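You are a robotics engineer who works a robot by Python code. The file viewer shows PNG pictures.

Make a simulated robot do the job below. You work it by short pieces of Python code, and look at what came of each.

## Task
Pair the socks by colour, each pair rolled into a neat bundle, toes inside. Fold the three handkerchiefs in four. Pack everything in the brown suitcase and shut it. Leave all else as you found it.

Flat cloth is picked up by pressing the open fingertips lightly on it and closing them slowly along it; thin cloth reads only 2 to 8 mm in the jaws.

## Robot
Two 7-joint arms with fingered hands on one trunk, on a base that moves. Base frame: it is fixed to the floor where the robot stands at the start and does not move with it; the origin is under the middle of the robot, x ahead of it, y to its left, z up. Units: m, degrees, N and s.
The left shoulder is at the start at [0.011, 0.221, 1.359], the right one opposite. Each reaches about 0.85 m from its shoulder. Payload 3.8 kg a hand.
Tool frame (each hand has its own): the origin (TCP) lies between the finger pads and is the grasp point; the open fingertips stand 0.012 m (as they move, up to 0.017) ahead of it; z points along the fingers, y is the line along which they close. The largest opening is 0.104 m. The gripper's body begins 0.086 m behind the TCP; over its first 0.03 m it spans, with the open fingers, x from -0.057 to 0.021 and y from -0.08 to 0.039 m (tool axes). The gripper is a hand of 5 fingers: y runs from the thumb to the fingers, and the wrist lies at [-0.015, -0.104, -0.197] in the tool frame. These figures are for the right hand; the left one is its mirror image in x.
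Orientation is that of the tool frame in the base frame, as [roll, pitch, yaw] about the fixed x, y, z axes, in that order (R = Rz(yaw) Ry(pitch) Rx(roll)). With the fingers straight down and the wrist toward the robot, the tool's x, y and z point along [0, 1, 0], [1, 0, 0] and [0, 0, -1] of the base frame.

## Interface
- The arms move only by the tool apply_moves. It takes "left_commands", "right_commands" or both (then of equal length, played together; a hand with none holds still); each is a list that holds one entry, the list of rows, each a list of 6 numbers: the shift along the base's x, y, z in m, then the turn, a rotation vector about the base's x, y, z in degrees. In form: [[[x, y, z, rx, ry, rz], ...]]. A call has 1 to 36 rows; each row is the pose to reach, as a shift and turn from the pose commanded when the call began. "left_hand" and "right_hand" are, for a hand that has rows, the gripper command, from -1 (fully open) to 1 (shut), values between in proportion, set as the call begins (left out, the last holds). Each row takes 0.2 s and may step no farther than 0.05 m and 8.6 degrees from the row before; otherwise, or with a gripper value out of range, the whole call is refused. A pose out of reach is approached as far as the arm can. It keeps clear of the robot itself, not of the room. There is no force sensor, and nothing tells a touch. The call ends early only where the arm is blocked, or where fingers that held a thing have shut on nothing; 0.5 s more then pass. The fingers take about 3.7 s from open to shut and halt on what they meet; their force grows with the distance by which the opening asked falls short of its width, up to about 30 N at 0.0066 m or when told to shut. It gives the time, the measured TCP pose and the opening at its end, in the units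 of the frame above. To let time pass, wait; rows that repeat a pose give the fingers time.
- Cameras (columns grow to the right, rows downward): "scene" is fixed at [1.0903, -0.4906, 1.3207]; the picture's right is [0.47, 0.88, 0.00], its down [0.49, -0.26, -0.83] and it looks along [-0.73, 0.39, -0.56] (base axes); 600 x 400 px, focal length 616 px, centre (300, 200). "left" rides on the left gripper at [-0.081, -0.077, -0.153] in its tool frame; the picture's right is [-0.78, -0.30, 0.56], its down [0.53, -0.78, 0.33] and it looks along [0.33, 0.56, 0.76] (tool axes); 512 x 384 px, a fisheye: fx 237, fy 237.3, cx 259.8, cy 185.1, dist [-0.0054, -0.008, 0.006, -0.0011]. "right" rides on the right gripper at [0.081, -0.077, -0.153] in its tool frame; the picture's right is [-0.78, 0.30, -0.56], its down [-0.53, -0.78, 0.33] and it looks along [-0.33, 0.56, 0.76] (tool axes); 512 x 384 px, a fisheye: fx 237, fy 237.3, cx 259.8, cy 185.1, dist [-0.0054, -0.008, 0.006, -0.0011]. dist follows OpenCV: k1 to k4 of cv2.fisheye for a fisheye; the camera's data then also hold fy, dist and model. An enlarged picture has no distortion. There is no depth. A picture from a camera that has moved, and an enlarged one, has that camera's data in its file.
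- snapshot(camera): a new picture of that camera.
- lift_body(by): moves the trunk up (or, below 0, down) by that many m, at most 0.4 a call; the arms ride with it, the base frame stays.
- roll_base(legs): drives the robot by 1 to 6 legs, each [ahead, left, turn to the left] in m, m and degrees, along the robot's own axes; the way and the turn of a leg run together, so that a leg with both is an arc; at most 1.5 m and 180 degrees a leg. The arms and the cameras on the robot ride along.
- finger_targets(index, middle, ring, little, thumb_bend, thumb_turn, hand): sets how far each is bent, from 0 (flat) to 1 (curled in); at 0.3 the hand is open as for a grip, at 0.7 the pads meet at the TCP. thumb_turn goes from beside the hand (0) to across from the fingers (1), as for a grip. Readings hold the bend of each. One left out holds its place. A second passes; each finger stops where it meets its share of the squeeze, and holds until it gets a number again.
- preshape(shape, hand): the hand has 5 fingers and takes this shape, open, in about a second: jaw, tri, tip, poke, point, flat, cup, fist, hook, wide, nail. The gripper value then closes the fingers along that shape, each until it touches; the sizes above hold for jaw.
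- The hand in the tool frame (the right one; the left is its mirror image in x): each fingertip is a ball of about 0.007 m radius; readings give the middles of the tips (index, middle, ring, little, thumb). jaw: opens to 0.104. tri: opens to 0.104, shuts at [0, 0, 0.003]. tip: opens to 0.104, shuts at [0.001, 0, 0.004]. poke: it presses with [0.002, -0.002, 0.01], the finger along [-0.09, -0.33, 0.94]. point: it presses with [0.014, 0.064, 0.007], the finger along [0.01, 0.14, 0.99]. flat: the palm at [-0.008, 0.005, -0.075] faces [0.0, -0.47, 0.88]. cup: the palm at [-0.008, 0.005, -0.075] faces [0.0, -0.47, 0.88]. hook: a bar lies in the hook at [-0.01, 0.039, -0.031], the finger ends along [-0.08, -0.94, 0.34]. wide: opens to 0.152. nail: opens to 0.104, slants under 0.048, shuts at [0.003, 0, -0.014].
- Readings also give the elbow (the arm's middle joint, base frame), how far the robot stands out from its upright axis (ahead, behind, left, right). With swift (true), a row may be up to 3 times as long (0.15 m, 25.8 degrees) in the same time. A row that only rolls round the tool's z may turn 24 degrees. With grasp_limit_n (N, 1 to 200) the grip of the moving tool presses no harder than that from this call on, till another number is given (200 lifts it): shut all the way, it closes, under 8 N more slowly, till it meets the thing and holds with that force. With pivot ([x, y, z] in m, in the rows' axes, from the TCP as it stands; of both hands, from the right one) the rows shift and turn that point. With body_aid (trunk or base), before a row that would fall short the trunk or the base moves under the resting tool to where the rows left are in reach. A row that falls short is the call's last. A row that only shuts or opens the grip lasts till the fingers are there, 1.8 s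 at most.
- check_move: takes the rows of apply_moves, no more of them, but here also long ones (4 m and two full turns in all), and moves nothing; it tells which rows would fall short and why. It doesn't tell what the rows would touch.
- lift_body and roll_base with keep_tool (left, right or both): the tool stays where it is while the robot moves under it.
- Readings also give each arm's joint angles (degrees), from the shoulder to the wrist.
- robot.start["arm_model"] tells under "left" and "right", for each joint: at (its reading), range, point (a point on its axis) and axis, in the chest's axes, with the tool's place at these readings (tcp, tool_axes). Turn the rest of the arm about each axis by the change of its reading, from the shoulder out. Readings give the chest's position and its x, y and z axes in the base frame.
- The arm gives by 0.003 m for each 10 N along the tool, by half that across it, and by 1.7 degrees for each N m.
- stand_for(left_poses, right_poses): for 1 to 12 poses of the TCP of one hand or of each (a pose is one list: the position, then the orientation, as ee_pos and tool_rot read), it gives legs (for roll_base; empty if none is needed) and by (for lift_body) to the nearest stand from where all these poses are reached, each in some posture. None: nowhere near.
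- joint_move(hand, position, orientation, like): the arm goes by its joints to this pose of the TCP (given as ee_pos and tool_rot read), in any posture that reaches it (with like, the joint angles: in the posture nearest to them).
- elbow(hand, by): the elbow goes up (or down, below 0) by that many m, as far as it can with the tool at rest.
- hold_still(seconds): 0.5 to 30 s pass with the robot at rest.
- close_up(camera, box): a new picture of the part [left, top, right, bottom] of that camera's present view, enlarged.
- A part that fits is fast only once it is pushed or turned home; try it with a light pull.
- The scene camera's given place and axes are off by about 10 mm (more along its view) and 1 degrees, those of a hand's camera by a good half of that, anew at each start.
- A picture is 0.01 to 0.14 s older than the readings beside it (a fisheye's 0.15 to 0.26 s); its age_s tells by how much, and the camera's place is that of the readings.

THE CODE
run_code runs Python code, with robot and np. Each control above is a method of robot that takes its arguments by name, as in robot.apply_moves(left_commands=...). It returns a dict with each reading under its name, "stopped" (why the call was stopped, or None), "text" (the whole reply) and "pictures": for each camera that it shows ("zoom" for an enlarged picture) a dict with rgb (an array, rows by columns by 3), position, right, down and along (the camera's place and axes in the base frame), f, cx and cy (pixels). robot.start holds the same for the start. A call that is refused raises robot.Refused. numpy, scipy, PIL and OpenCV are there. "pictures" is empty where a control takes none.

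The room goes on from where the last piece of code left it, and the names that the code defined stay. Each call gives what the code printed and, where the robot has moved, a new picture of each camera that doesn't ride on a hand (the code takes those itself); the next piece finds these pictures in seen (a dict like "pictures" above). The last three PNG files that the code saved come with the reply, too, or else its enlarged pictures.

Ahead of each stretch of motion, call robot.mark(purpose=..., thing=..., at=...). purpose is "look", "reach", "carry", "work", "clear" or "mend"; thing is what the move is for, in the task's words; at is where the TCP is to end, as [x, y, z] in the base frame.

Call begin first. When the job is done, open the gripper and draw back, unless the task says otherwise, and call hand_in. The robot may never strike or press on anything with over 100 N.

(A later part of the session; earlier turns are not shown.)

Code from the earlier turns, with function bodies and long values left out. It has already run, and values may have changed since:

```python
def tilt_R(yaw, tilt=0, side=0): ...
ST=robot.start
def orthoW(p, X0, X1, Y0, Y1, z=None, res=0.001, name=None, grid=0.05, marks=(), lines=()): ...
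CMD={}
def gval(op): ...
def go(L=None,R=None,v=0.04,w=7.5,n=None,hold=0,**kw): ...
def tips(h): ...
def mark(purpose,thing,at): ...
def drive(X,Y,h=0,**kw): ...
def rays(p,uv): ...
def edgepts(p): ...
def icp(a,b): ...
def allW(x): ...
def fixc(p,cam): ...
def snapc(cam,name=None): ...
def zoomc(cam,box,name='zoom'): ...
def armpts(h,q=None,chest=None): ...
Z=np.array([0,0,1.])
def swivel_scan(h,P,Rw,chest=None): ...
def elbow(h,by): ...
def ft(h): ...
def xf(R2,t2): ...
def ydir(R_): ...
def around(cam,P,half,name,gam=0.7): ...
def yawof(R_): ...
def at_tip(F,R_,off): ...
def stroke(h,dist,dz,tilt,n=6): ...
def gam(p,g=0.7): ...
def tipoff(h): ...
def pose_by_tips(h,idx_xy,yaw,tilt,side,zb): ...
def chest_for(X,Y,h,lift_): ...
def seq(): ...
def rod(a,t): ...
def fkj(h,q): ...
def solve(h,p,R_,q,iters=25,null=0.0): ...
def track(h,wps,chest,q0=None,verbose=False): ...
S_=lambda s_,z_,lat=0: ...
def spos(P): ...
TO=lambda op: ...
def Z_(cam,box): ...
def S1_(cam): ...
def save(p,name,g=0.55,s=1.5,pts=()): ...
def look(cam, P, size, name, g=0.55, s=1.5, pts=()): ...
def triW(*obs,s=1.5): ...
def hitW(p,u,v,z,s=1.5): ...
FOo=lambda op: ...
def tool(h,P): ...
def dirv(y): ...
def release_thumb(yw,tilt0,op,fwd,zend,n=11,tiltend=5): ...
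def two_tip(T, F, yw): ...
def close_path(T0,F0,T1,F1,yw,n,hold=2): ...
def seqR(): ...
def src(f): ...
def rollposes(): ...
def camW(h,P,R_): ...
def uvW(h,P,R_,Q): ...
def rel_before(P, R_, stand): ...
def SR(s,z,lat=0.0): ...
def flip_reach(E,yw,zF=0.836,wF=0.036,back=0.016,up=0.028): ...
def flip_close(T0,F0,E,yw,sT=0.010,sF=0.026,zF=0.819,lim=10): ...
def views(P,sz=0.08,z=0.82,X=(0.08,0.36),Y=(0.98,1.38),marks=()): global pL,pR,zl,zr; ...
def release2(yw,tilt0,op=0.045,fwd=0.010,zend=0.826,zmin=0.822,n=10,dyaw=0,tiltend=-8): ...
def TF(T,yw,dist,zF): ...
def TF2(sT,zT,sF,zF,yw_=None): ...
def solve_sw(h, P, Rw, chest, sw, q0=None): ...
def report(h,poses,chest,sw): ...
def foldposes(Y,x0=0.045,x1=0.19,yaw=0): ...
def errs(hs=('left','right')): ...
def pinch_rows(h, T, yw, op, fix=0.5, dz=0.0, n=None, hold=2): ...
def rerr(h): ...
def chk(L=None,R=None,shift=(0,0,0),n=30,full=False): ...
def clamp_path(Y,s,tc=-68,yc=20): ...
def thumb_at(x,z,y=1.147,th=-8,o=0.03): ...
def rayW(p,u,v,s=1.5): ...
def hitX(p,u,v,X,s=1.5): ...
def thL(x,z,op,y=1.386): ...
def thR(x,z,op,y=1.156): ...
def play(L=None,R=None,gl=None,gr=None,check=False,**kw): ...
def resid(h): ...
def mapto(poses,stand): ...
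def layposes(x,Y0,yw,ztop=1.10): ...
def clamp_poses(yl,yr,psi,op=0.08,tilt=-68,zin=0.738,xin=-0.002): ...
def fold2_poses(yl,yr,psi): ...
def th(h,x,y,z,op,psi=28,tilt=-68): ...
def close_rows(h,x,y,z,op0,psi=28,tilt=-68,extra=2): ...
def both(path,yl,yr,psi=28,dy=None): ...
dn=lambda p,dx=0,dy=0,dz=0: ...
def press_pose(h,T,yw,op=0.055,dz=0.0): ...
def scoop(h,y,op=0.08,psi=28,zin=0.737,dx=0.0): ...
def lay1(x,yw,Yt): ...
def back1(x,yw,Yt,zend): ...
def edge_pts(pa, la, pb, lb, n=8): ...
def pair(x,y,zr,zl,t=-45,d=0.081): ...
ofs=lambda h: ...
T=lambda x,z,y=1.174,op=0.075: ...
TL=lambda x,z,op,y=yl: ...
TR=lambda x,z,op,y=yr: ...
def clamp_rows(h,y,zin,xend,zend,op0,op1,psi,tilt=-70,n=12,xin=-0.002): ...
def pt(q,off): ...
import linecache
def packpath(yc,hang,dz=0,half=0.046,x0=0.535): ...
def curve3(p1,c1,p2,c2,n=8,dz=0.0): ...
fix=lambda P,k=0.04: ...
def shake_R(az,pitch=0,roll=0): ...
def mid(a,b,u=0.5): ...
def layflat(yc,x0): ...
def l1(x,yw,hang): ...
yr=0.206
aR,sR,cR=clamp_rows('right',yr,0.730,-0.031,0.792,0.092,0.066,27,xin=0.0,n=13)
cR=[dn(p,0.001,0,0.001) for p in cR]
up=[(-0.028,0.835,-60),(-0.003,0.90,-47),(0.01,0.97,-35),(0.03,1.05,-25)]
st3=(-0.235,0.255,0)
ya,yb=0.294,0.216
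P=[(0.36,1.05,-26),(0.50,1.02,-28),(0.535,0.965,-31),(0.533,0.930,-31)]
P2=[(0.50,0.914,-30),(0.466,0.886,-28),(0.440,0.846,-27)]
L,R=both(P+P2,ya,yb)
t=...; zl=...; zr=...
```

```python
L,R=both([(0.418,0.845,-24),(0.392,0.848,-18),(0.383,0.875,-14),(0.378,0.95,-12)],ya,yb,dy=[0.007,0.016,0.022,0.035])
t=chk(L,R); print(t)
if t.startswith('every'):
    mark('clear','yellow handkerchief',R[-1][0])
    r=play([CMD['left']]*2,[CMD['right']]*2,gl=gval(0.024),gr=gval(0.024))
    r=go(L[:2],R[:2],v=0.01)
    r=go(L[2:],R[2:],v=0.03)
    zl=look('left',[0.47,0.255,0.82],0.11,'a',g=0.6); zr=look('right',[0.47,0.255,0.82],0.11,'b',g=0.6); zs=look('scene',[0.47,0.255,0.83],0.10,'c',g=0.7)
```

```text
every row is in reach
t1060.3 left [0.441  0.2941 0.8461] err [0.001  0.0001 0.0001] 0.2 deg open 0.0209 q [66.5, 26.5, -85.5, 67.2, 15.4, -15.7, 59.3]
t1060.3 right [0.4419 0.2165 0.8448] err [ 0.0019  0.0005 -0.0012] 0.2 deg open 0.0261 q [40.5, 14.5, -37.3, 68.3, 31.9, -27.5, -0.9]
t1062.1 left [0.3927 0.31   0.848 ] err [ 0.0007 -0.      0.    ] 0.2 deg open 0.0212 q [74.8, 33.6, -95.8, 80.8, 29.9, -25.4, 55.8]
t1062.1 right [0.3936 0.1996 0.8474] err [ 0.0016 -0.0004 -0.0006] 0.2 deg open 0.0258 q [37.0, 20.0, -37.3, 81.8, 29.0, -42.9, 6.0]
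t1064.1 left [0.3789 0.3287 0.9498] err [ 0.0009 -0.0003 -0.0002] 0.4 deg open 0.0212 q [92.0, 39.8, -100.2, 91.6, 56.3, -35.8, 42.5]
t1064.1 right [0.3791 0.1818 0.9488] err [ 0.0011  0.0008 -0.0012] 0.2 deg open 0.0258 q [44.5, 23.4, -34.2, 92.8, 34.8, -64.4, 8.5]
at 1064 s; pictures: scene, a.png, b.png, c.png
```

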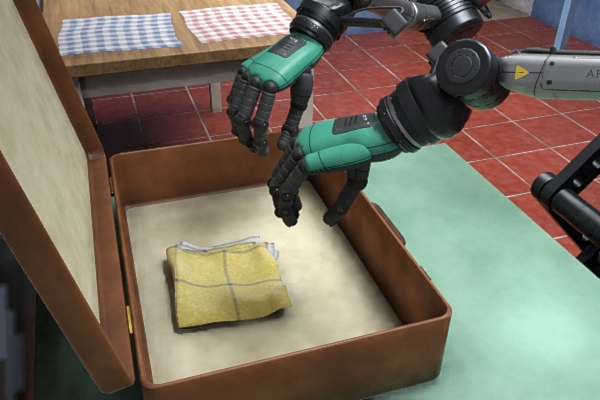

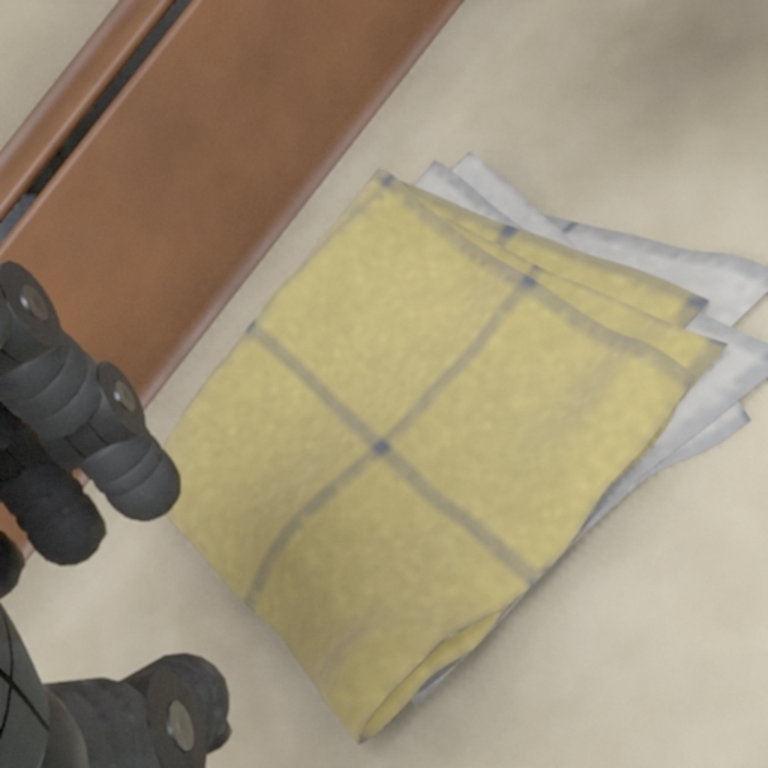

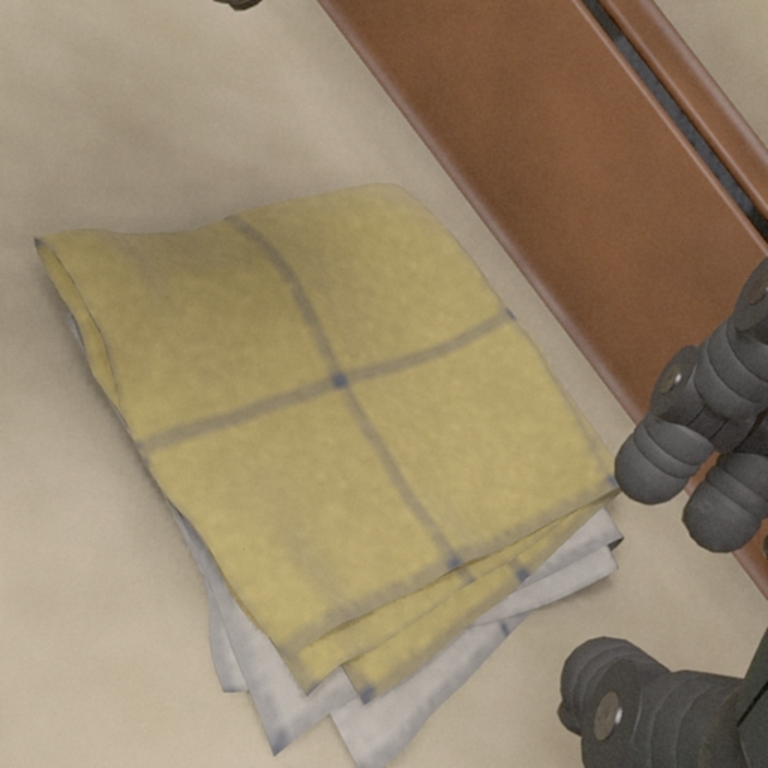

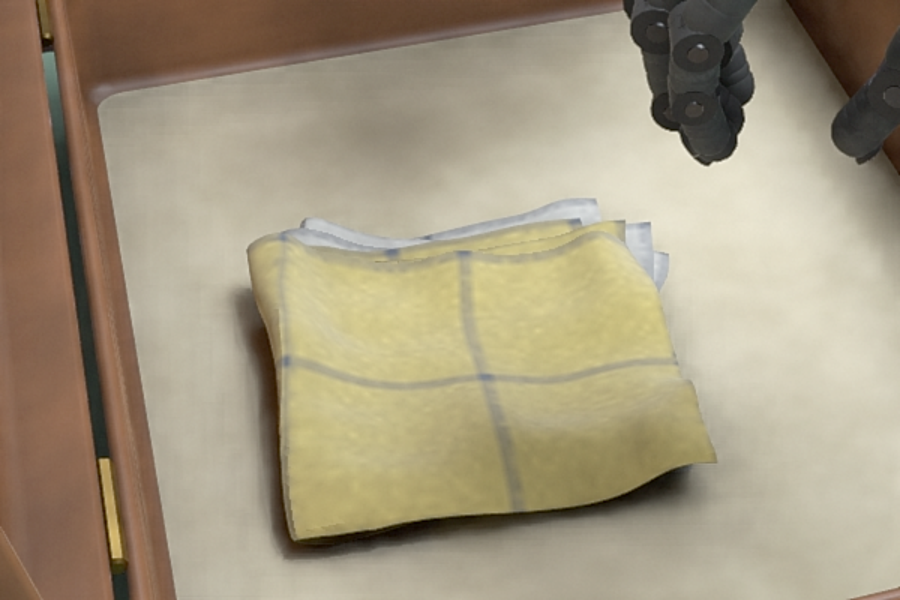

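```python
ks=sorted([k for k in linecache.cache if str(k).startswith('code')],key=lambda k:int(''.join(c for c in k if c.isdigit()) or 0))
hs=[k for k in ks if 'grasp_limit_n=8' in ''.join(linecache.cache[k][2]) and 'linecache' not in ''.join(linecache.cache[k][2])]; print(hs)
i=ks.index(hs[-1])
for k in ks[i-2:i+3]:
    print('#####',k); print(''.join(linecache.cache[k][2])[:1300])
pR=S1_('right'); pL=S1_('left')
orthoW(gam(pR,0.6),0.25,0.62,0.0,0.52,z=0.803,res=0.0008,name='a',grid=0.025)
orthoW(gam(pL,0.6),0.25,0.62,0.0,0.52,z=0.803,res=0.0008,name='b',grid=0.025)
```

```text
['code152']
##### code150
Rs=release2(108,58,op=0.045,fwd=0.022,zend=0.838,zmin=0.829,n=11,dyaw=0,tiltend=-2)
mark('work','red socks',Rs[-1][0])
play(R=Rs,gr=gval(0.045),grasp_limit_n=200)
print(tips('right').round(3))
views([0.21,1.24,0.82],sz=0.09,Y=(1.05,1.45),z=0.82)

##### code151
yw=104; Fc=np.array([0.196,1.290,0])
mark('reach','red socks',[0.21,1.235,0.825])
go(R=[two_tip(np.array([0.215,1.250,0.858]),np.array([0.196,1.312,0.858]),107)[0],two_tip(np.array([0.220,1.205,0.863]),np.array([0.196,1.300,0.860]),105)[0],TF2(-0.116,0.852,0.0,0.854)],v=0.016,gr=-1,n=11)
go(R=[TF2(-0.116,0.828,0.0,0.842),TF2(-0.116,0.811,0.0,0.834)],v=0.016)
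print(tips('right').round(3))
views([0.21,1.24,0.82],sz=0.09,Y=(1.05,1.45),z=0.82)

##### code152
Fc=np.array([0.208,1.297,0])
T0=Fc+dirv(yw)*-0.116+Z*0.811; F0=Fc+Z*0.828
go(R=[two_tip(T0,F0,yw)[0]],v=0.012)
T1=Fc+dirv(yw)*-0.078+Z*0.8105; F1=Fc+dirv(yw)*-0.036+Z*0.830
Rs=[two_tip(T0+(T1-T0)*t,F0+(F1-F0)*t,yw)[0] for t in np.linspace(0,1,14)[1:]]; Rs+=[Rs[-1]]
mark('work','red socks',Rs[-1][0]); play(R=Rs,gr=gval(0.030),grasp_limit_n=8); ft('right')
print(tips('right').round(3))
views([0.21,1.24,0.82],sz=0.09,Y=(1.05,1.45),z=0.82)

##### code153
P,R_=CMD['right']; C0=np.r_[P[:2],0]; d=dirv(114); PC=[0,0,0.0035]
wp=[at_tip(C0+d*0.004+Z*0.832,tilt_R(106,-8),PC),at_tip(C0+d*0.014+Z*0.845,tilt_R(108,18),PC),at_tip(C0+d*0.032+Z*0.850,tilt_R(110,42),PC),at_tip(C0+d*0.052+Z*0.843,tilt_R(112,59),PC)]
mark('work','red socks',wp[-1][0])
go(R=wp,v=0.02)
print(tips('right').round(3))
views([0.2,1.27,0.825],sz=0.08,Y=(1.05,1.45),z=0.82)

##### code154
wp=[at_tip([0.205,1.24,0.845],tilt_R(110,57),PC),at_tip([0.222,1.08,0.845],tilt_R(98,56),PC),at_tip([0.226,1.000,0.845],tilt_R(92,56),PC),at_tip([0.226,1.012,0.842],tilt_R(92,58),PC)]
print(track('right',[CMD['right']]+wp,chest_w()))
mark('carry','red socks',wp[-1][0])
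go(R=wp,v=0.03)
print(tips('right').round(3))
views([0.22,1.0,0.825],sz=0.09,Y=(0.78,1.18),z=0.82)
at 1064 s; pictures: a.png, b.png
```

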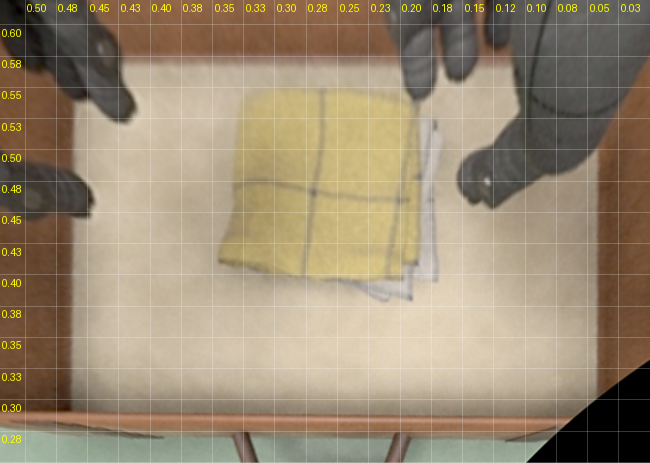

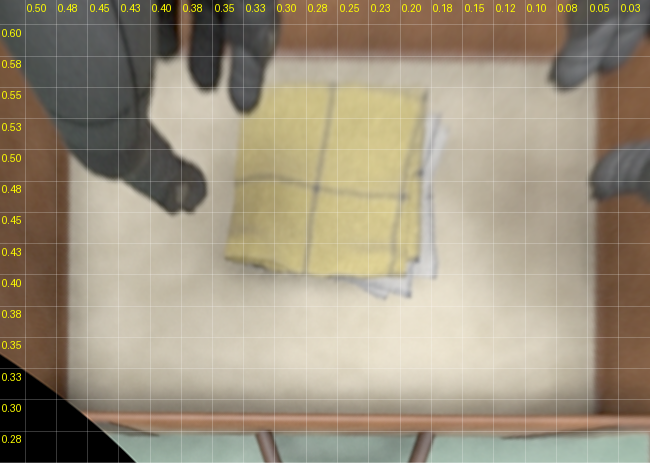

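```python
st=(-0.33,0.98,0)
preR=[(np.array([0.225,0.845,0.97]),tilt_R(93,0))]; preL=[(np.array([0.06,1.24,1.03]),tilt_R(-10,-20))]
L=mapto(preL,st); R=mapto(preR,st)
t=chk(L,R); print(t)
if t.startswith('every'):
    mark('reach','dark socks',preR[0][0])
    r=go(L,R,v=0.035,w=7.5,gr=-1)
    if not r.get('stopped'): r=drive(*st)
    pR=S1_('right'); orthoW(gam(pR,0.5),0.08,0.38,0.76,1.10,z=0.83,res=0.0005,name='a',grid=0.025)
    zr=look('right',[0.225,0.88,0.82],0.11,'b',g=0.5); zl=look('left',[0.22,0.93,0.82],0.14,'c',g=0.5)
    print(ST['stands out'])
```

```text
left hand would fall short: row 27, 28, 29, 30 (row 27: joint 4 at its end (1 is at the shoulder); short by 0.012 m and 1.0 degrees; the last pose is in reach with the trunk moved by 0.1 m; with body_aid the robot looks for a place from which the rows are in reach)
at 1064 s; pictures: scene
```

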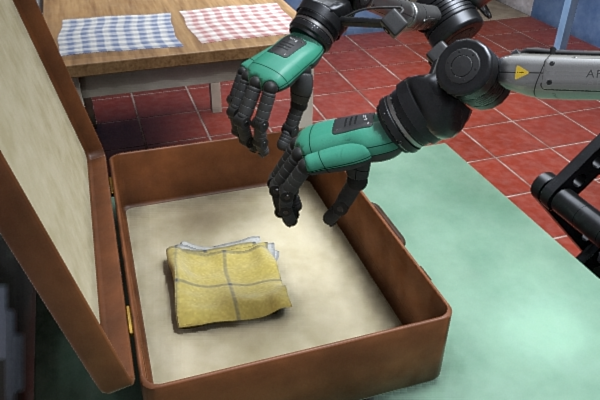

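```python
preL=[(np.array([0.12,1.21,0.99]),tilt_R(-22,-12))]
L=mapto(preL,st); R=mapto(preR,st)
t=chk(L,R); print(t)
if t.startswith('every'):
    mark('reach','dark socks',preR[0][0])
    r=go(L,R,v=0.035,w=7.5,gr=-1)
    if not r.get('stopped'): r=drive(*st)
    pR=S1_('right'); orthoW(gam(pR,0.5),0.08,0.38,0.76,1.10,z=0.83,res=0.0005,name='a',grid=0.025)
    zr=look('right',[0.225,0.88,0.82],0.11,'b',g=0.5); zl=look('left',[0.22,0.93,0.82],0.14,'c',g=0.5)
    print(ST['stands out'])
```

```text
every row is in reach
t1066.6 left [0.2194 0.4882 0.9908] err [ 0.0006 -0.0006  0.0008] 0.1 deg open 0.0212 q [95.6, 86.2, -99.6, 131.7, 56.5, -40.6, 37.9]
t1066.6 right [0.3274 0.1246 0.9692] err [ 0.001   0.0001 -0.0008] 0.3 deg open 0.0989 q [62.2, 25.3, -36.2, 67.7, 81.3, -94.5, -64.8]
base [-0.3405  0.9779 -0.1   ]
t1071.8 left [0.1218 1.2073 0.99  ] err [0. 0. 0.] 0.0 deg open 0.0212 q [95.6, 86.1, -99.6, 131.6, 56.6, -40.6, 37.8]
t1071.8 right [0.2237 0.8421 0.9692] err [0. 0. 0.] 0.0 deg open 0.0989 q [62.3, 25.2, -36.3, 67.5, 81.4, -94.7, -65.1]
[0.63, 0.36, 0.58, 0.4]
at 1072 s; pictures: scene, a.png, b.png, c.png
```

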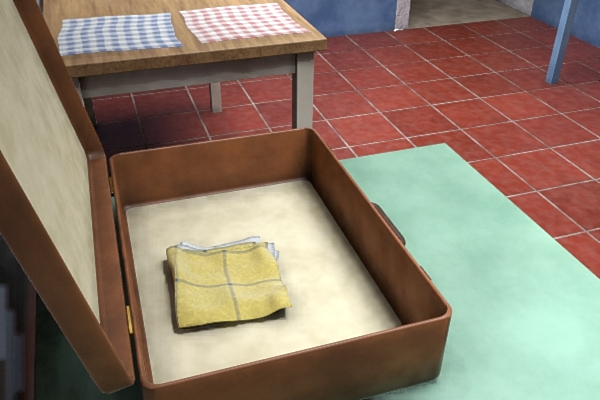

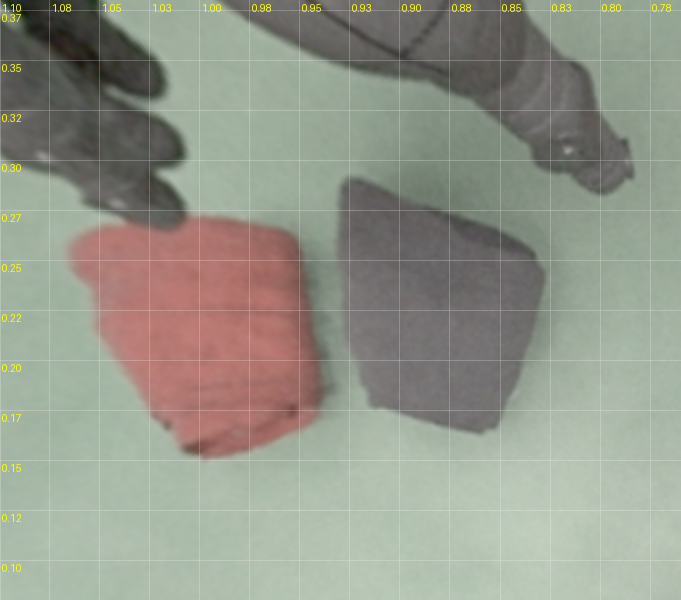

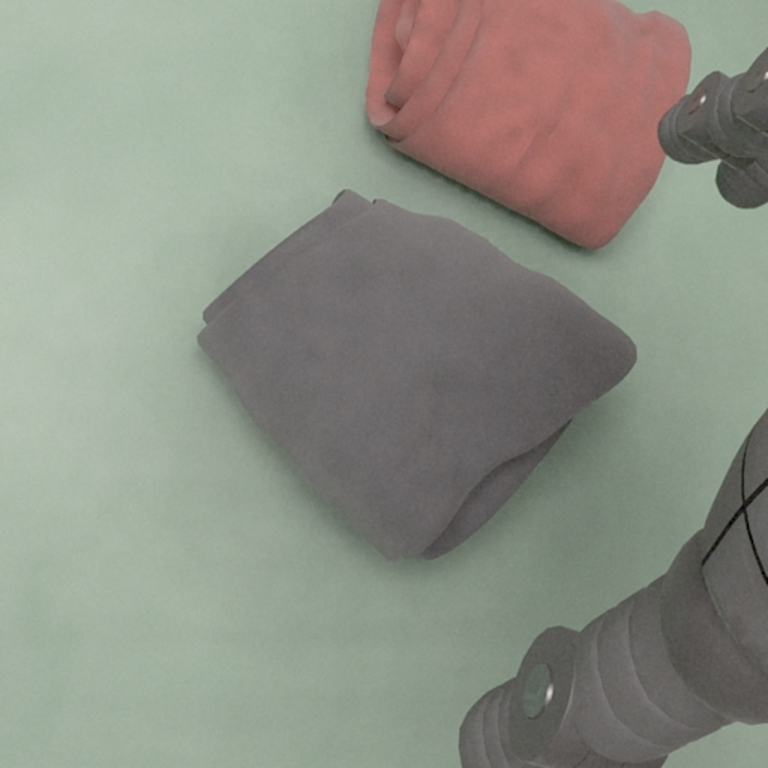

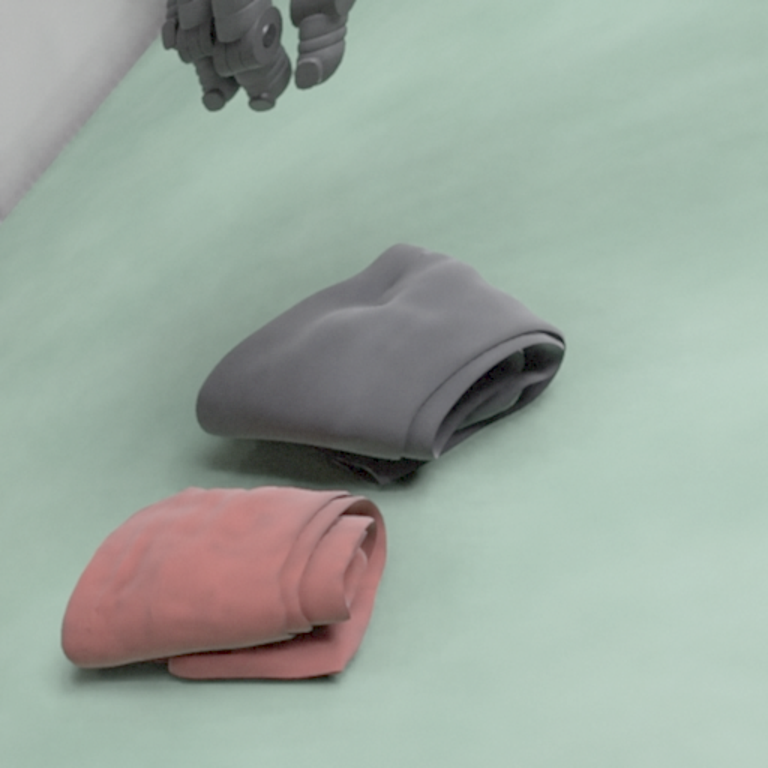

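```python
print('red far-left',triW((zr,691,45),(zl,62,640)),'dark far-left',triW((zr,637,352),(zl,197,410)),'dark near-left',triW((zr,345,190),(zl,437,457)),'dark near-right',triW((zr,200,335),(zl,565,345)))
print('red cuff',hitW(zl,170,676,0.803),hitW(zl,340,672,0.803),'dark cuff',hitW(zl,380,483,0.803))
zr=look('right',[0.21,0.99,0.82],0.085,'b',g=0.6); zl=look('left',[0.21,0.99,0.82],0.085,'c',g=0.6)
orthoW(gam(S1_('left'),0.5),0.08,0.38,0.76,1.10,z=0.825,res=0.0005,name='a',grid=0.025)
```

```text
red far-left (array([0.2627, 1.0622, 0.8257]), array([0.0034, 0.0034])) dark far-left (array([0.2887, 0.924 , 0.833 ]), array([0.0021, 0.0021])) dark near-left (array([0.1779, 0.9212, 0.817 ]), array([0.0017, 0.0017])) dark near-right (array([0.1679, 0.8585, 0.8146]), array([0.0003, 0.0003]))
red cuff [0.2124 1.0478 0.803 ] [0.1523 1.0176 0.803 ] dark cuff [0.1971 0.9265 0.803 ]
at 1072 s; pictures: b.png, c.png, a.png
```

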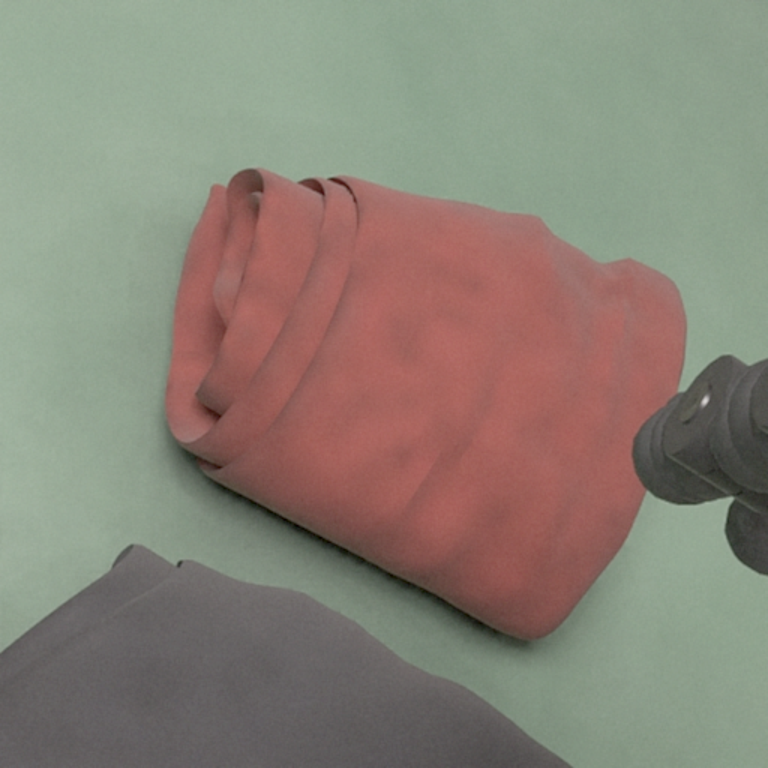

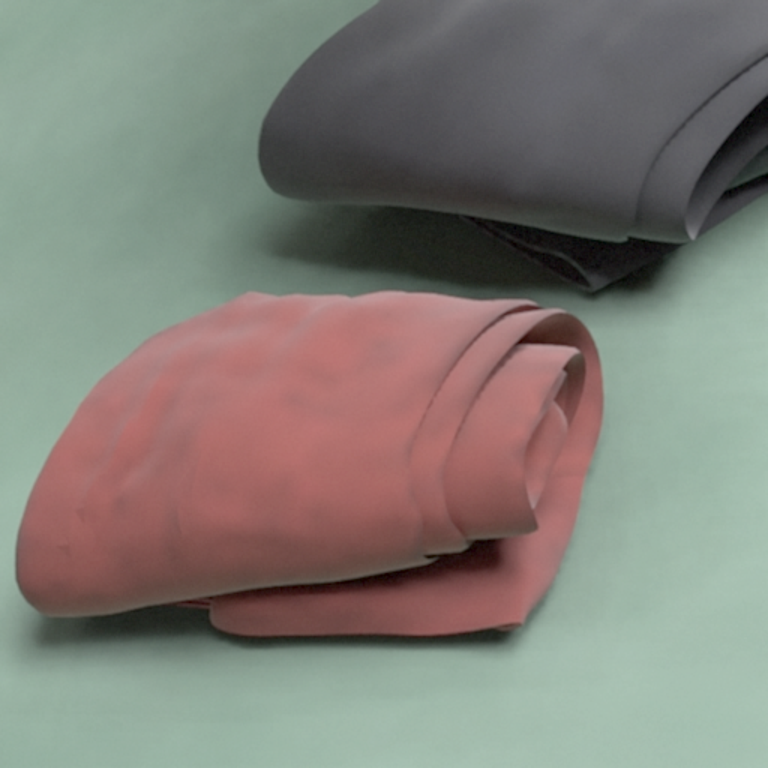

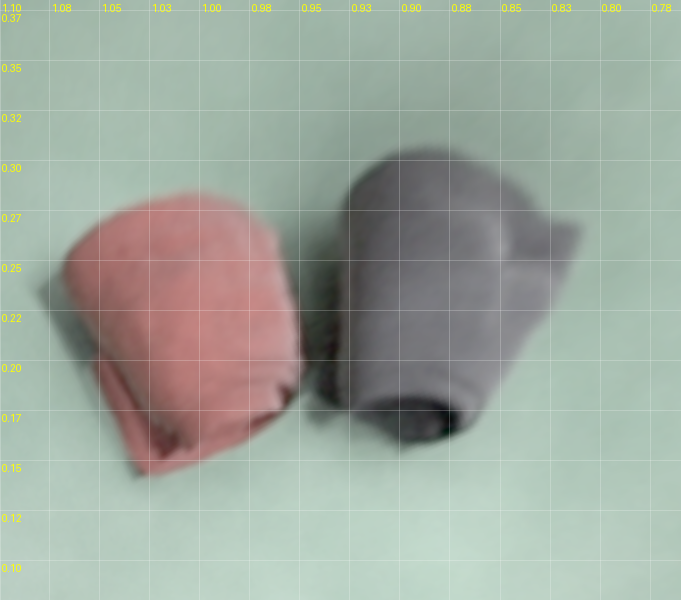

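```python
yw=107; T0=np.array([0.224,0.9385,0.811]); F0=T0+dirv(yw)*0.116; F0[2]=0.827
g0=two_tip(T0,F0,yw)[0]
app=[dn(g0,0,-0.02,0.10),dn(g0,0,0,0.045),g0]
t=chk(None,app); print(t)
if t.startswith('every'):
    mark('reach','red socks',g0[0])
    r=go(None,app[:2],v=0.035); r=go(None,app[2:],v=0.014)
    print(tips('right').round(3))
    zr=look('right',[0.21,0.99,0.82],0.085,'a',g=0.6); zl=look('left',[0.21,0.98,0.82],0.095,'b',g=0.6)
```

```text
every row is in reach
t1073.8 right [0.2073 0.9927 0.8673] err [ 0.0001 -0.0008 -0.0002] 0.2 deg open 0.0989 q [60.8, 4.5, -41.5, 45.4, 80.2, -85.9, -83.5]
t1075.2 right [0.2067 0.9938 0.8229] err [-0.0004  0.0002  0.0004] 0.3 deg open 0.0989 q [60.5, 1.3, -41.6, 35.9, 79.3, -82.5, -90.7]
[[0.184 1.047 0.828]
 [0.2   1.053 0.828]
 [0.215 1.059 0.832]
 [0.233 1.055 0.847]
 [0.223 0.938 0.813]]
at 1075 s; pictures: scene, a.png, b.png
```

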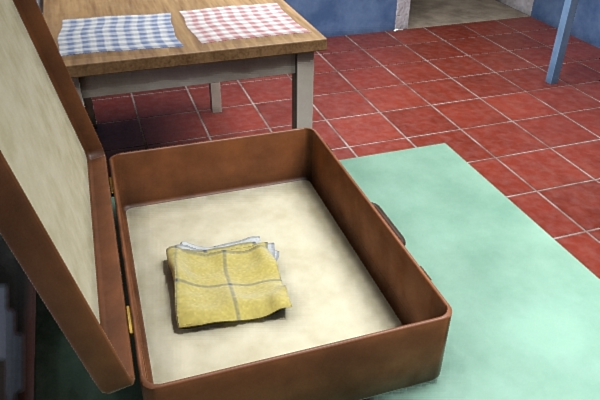

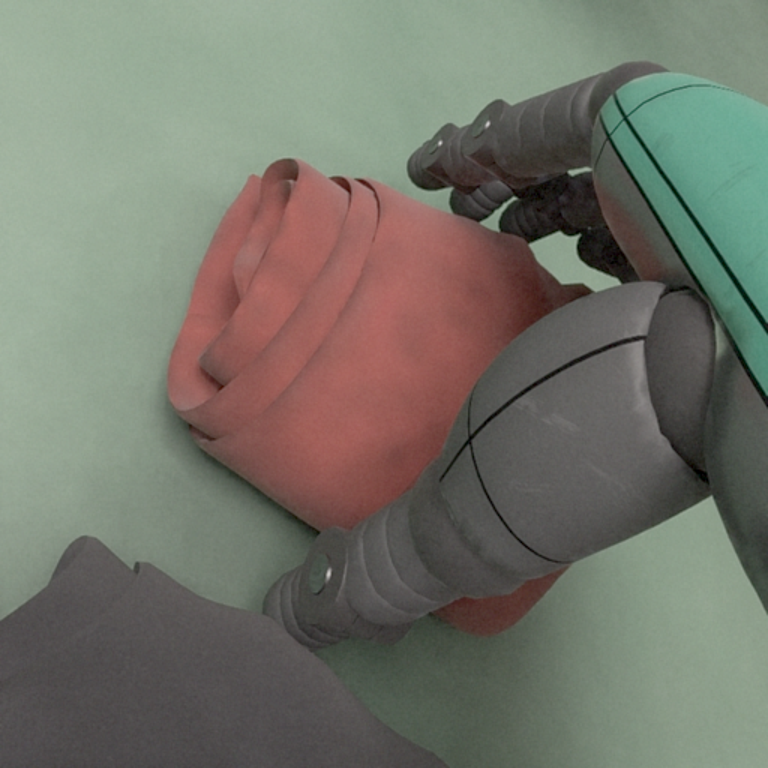

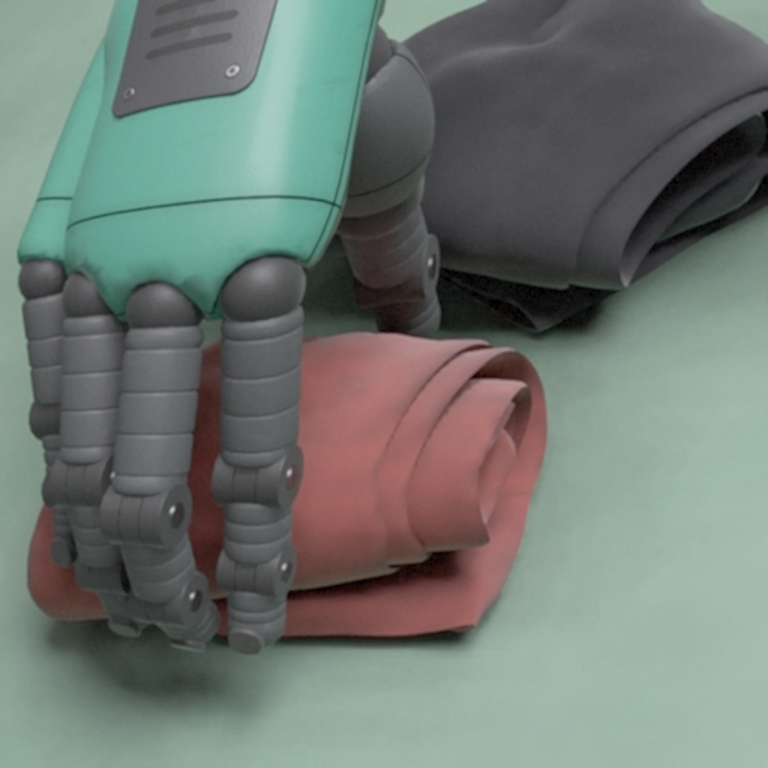

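```python
d=dirv(yw); Fa=F0.copy(); Fa[2]=0.821
T1=T0+d*0.035; T1[2]=0.8105; F1=F0-d*0.039; F1[2]=0.824
Rs=[two_tip(T0+(T1-T0)*t,Fa+(F1-Fa)*t,yw)[0] for t in np.linspace(0,1,14)]; Rs+=[Rs[-1]]
r=play(None,Rs,gr=gval(0.027),grasp_limit_n=8); ft('right')
P=CMD['right'][0]
up=[(P+[0,0.003,0.03],tilt_R(107,-8)),(P+[0,0.008,0.09],tilt_R(100,6)),(np.array([0.20,0.99,0.99]),tilt_R(85,12))]
t=chk(None,up); print(t)
if t.startswith('every'):
    mark('carry','red socks',[0.345,0.11,0.83])
    r=go(None,up,v=0.025); print(ST['right_opening'])
    zr=look('right',CMD['right'][0]-Z*0.02,0.085,'a',g=0.6); zl=look('left',CMD['right'][0]-Z*0.02,0.095,'b',g=0.6)
```

```text
t1078.6 right [0.2076 0.9905 0.821 ] err [-0.0004 -0.0005  0.0004] 0.2 deg open 0.0223 q [65.4, -2.8, -35.7, 17.2, 85.3, -84.7, -104.4]
right tips [[0.0055, 0.0171, 0.0042], [-0.0108, 0.0162, 0.003], [-0.0275, 0.0121, -0.0002], [-0.0416, 0.013, -0.0125], [-0.0001, -0.0184, 0.0026]] [0.62, 0.63, 0.67, 0.67, 0.6, 1.0] z [0.8222 0.8231 0.8249 0.8369 0.8129]
every row is in reach
t1080.6 right [0.2    0.9889 0.9904] err [ 0.     -0.0011  0.0004] 0.2 deg open 0.0223 q [69.8, 9.8, -49.1, 70.5, 68.3, -92.4, -37.8]
0.0223
at 1081 s; pictures: scene, a.png, b.png
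```

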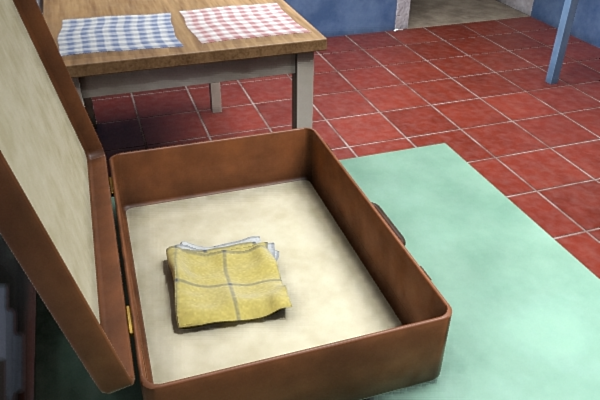

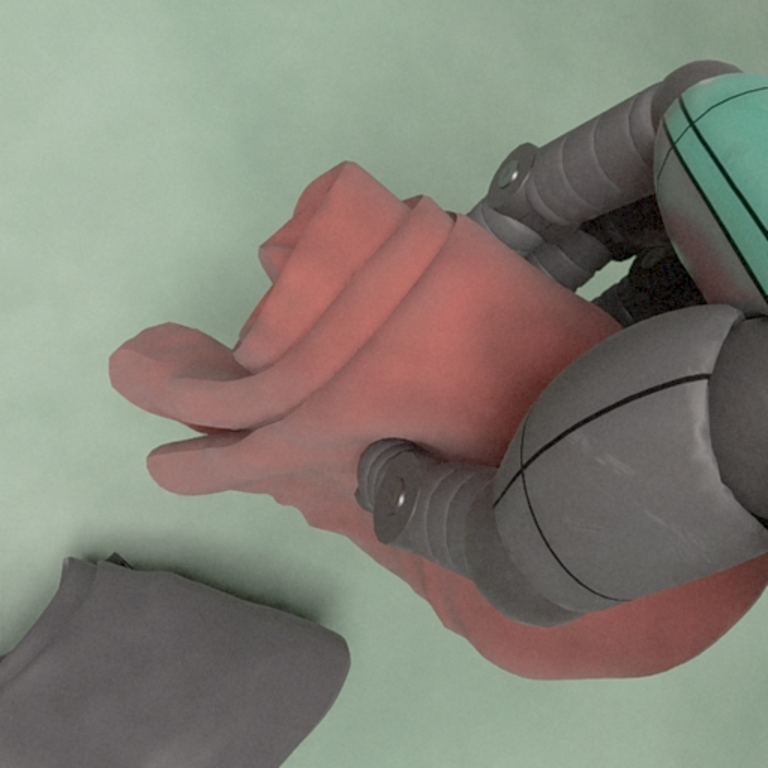

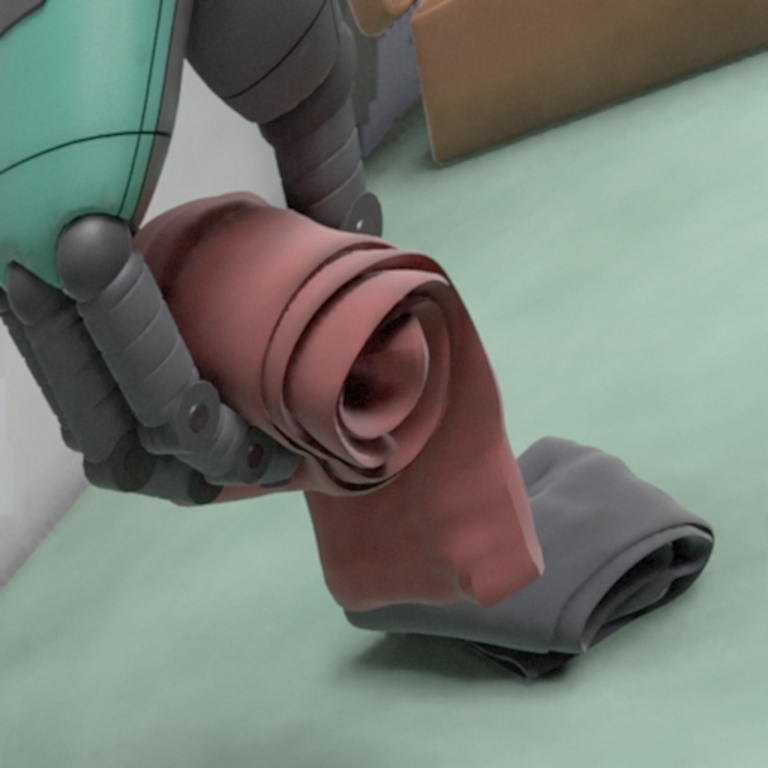

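```python
st=(-0.235,0.30,0); yb_=0.117
def putpath(y,x0=0.45,xe=0.347):
    return [(np.array([0.34,y,0.99]),tilt_R(4,6)),(np.array([x0-0.01,y,0.94]),tilt_R(0,-2)),(np.array([x0,y,0.885]),tilt_R(0,-4))],[(np.array([x0-0.02,y,0.866]),tilt_R(0,-3)),(np.array([x0-0.07,y,0.842]),tilt_R(0,3)),(np.array([xe-0.003,y,0.826]),tilt_R(0,8))]
A,B=putpath(yb_)
pre=mapto([(np.array([0.29,0.125,0.995]),tilt_R(8,8))],st)
t=chk(None,pre+mapto(A+B,st),n=36); print(t)
if t.startswith('every'):
    r=go(None,pre,v=0.03,w=7)
    r=drive(*st)
    t=chk(None,A+B); print(t)
    if t.startswith('every'): r=go(None,A,v=0.025,w=6)
    print(ST['right_opening'])
    zs=look('scene',[0.42,0.12,0.86],0.10,'a',g=0.7); zr=look('right',[0.43,0.13,0.85],0.09,'b',g=0.6)
```

```text
every row is in reach
t1085.3 right [0.1841 0.8013 0.995 ] err [-0.0001 -0.0006  0.    ] 0.2 deg open 0.0223 q [51.9, 39.7, -36.8, 107.5, 45.8, -94.2, 32.7]
base [-0.2323  0.2908 -0.4   ]
t1089.3 left [0.225  0.5179 0.9901] err [0. 0. 0.] 0.0 deg open 0.0212 q [95.6, 86.1, -99.6, 131.6, 56.6, -40.6, 37.8]
t1089.3 right [0.2862 0.1122 0.9956] err [0. 0. 0.] 0.0 deg open 0.0223 q [51.9, 39.6, -36.8, 107.5, 45.8, -94.2, 32.6]
every row is in reach
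t1091.9 right [0.4497 0.1166 0.8842] err [-0.0003 -0.0004 -0.0008] 0.3 deg open 0.0223 q [56.1, 22.1, -44.0, 66.7, 26.7, -61.5, 29.6]
0.0223
at 1092 s; pictures: scene, a.png, b.png
```

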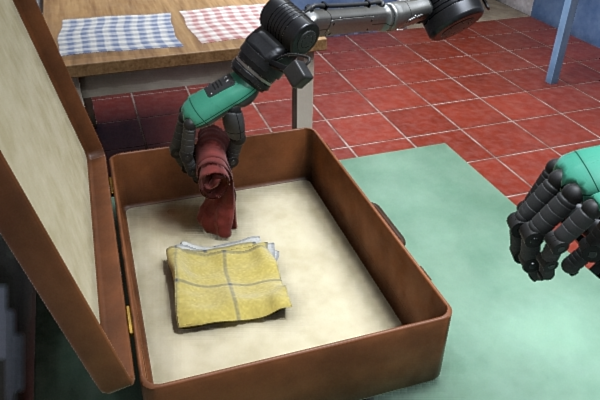

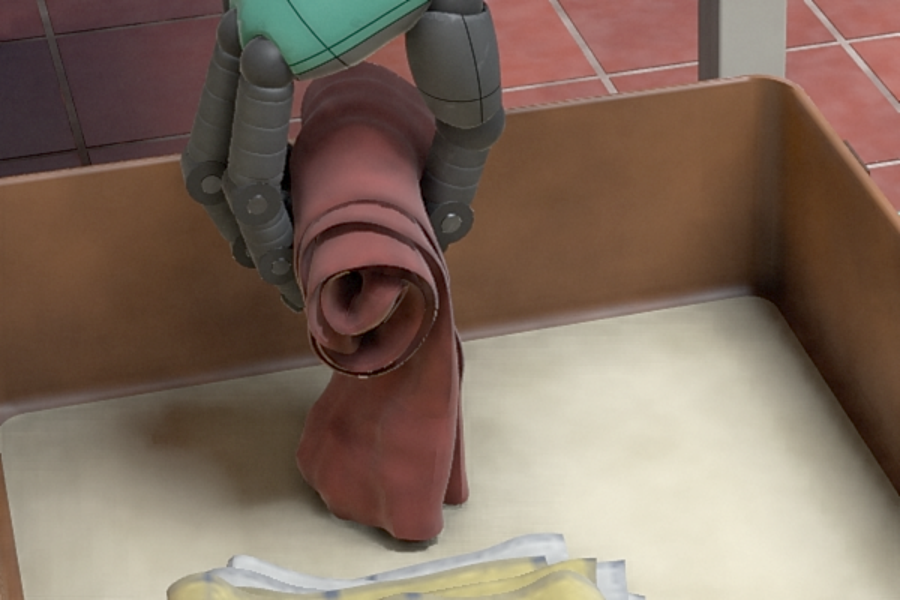

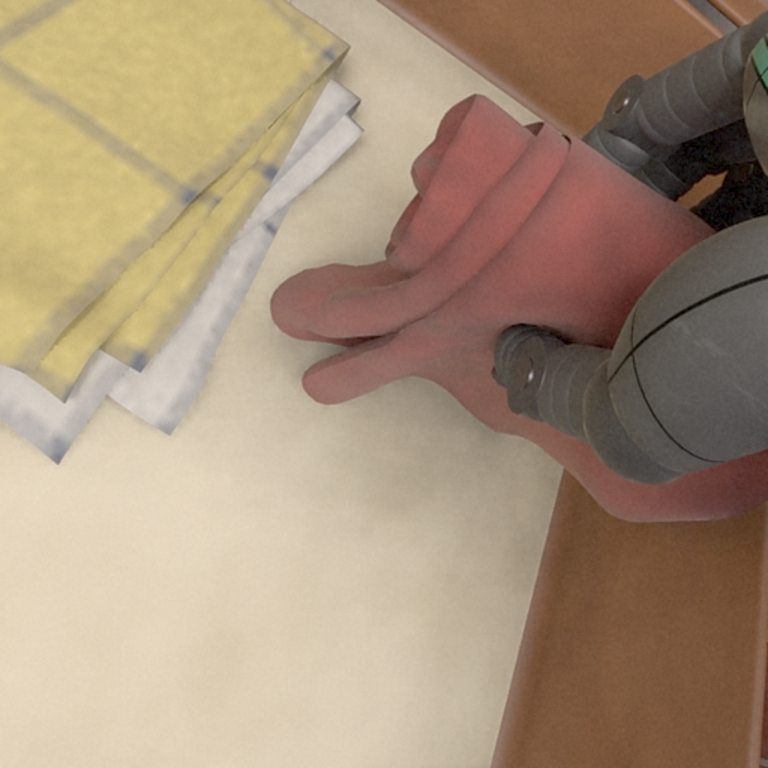

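```python
B=[(np.array([0.418,yb_,0.876]),tilt_R(0,-3)),(np.array([0.372,yb_,0.848]),tilt_R(0,3)),(np.array([0.343,yb_,0.827]),tilt_R(0,9))]
t=chk(None,B); print(t)
if t.startswith('every'):
    r=go(None,B,v=0.014,w=5); errs(('right',))
    zs=look('scene',[0.36,0.12,0.83],0.09,'a',g=0.7); zr=look('right',[0.36,0.14,0.825],0.085,'b',g=0.6)
```

```text
every row is in reach
t1094.5 right [0.3432 0.1162 0.827 ] err [ 0.0002 -0.0008  0.    ] 0.3 deg open 0.0223 q [45.0, 30.1, -44.7, 83.7, 31.5, -73.1, 34.5]
right z cmd 0.8270 meas 0.8270 tips z [0.8203 0.8215 0.8253 0.8372 0.827 ] tool [[0.0055, 0.0171, 0.0042], [-0.0108, 0.0162, 0.003], [-0.0001, -0.0196, 0.003]]
at 1095 s; pictures: scene, a.png, b.png
```

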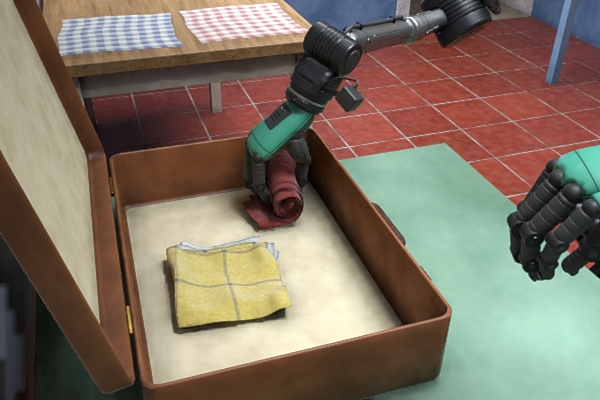

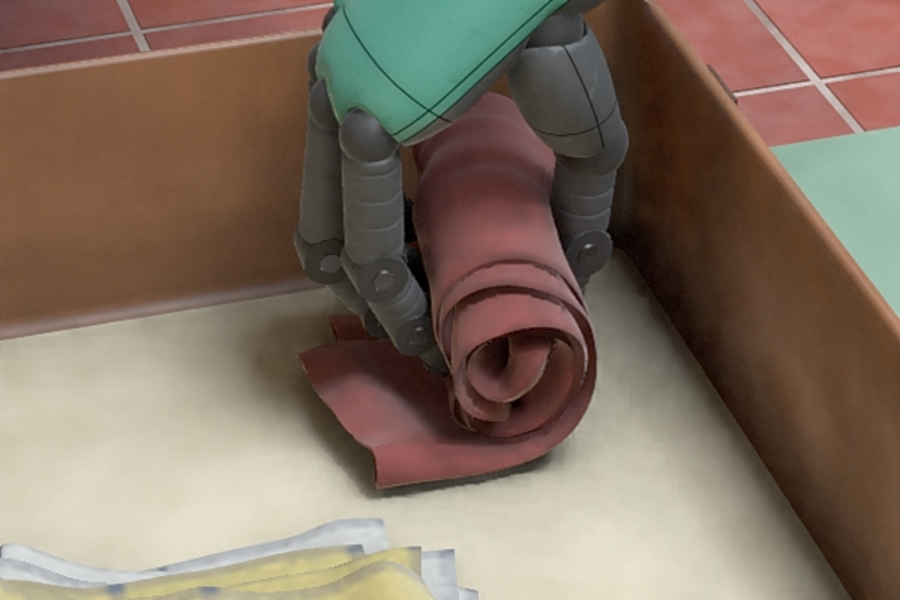

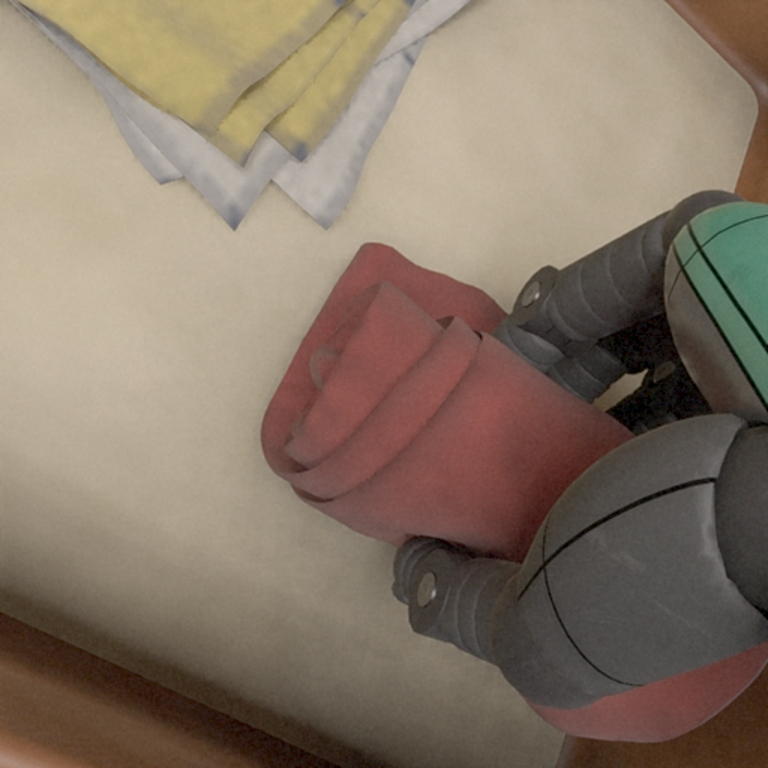

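```python
r=go(None,[(np.array([0.352,yb_,0.829]),tilt_R(0,24))],v=0.008,w=4)
mark('clear','red socks',[0.36,yb_,0.96])
p0=CMD['right'][0]; n=10
Rs=[(p0+np.array([0.012,0,0.006])*min(1,(i+1)/9),tilt_R(0,24-16*min(1,(i+1)/9))) for i in range(n)]
r=play(None,Rs,gr=gval(0.08),grasp_limit_n=12); print(tips('right').round(3))
r=go(None,[(np.array([0.366,yb_,0.88]),tilt_R(0,8)),(np.array([0.35,yb_,0.96]),tilt_R(15,5))],v=0.025)
zs=look('scene',[0.36,0.12,0.83],0.09,'a',g=0.7); zr=look('right',[0.36,0.12,0.825],0.085,'b',g=0.6)
```

```text
t1096.1 right [0.3523 0.1163 0.8289] err [ 0.0003 -0.0007 -0.0001] 0.3 deg open 0.0223 q [55.8, 20.7, -45.0, 62.5, 39.7, -82.6, 24.7]
t1098.2 right [0.3644 0.1158 0.8349] err [ 0.0004 -0.0012 -0.0001] 0.1 deg open 0.0783 q [48.3, 28.4, -45.5, 79.1, 32.2, -71.7, 33.3]
[[0.411 0.121 0.825]
 [0.41  0.105 0.824]
 [0.412 0.087 0.829]
 [0.416 0.074 0.843]
 [0.316 0.116 0.838]]
t1100.1 right [0.3502 0.1162 0.9593] err [ 0.0002 -0.0008 -0.0007] 0.2 deg open 0.0783 q [54.1, 34.4, -39.7, 92.2, 44.6, -81.7, 19.5]
at 1100 s; pictures: scene, a.png, b.png
```

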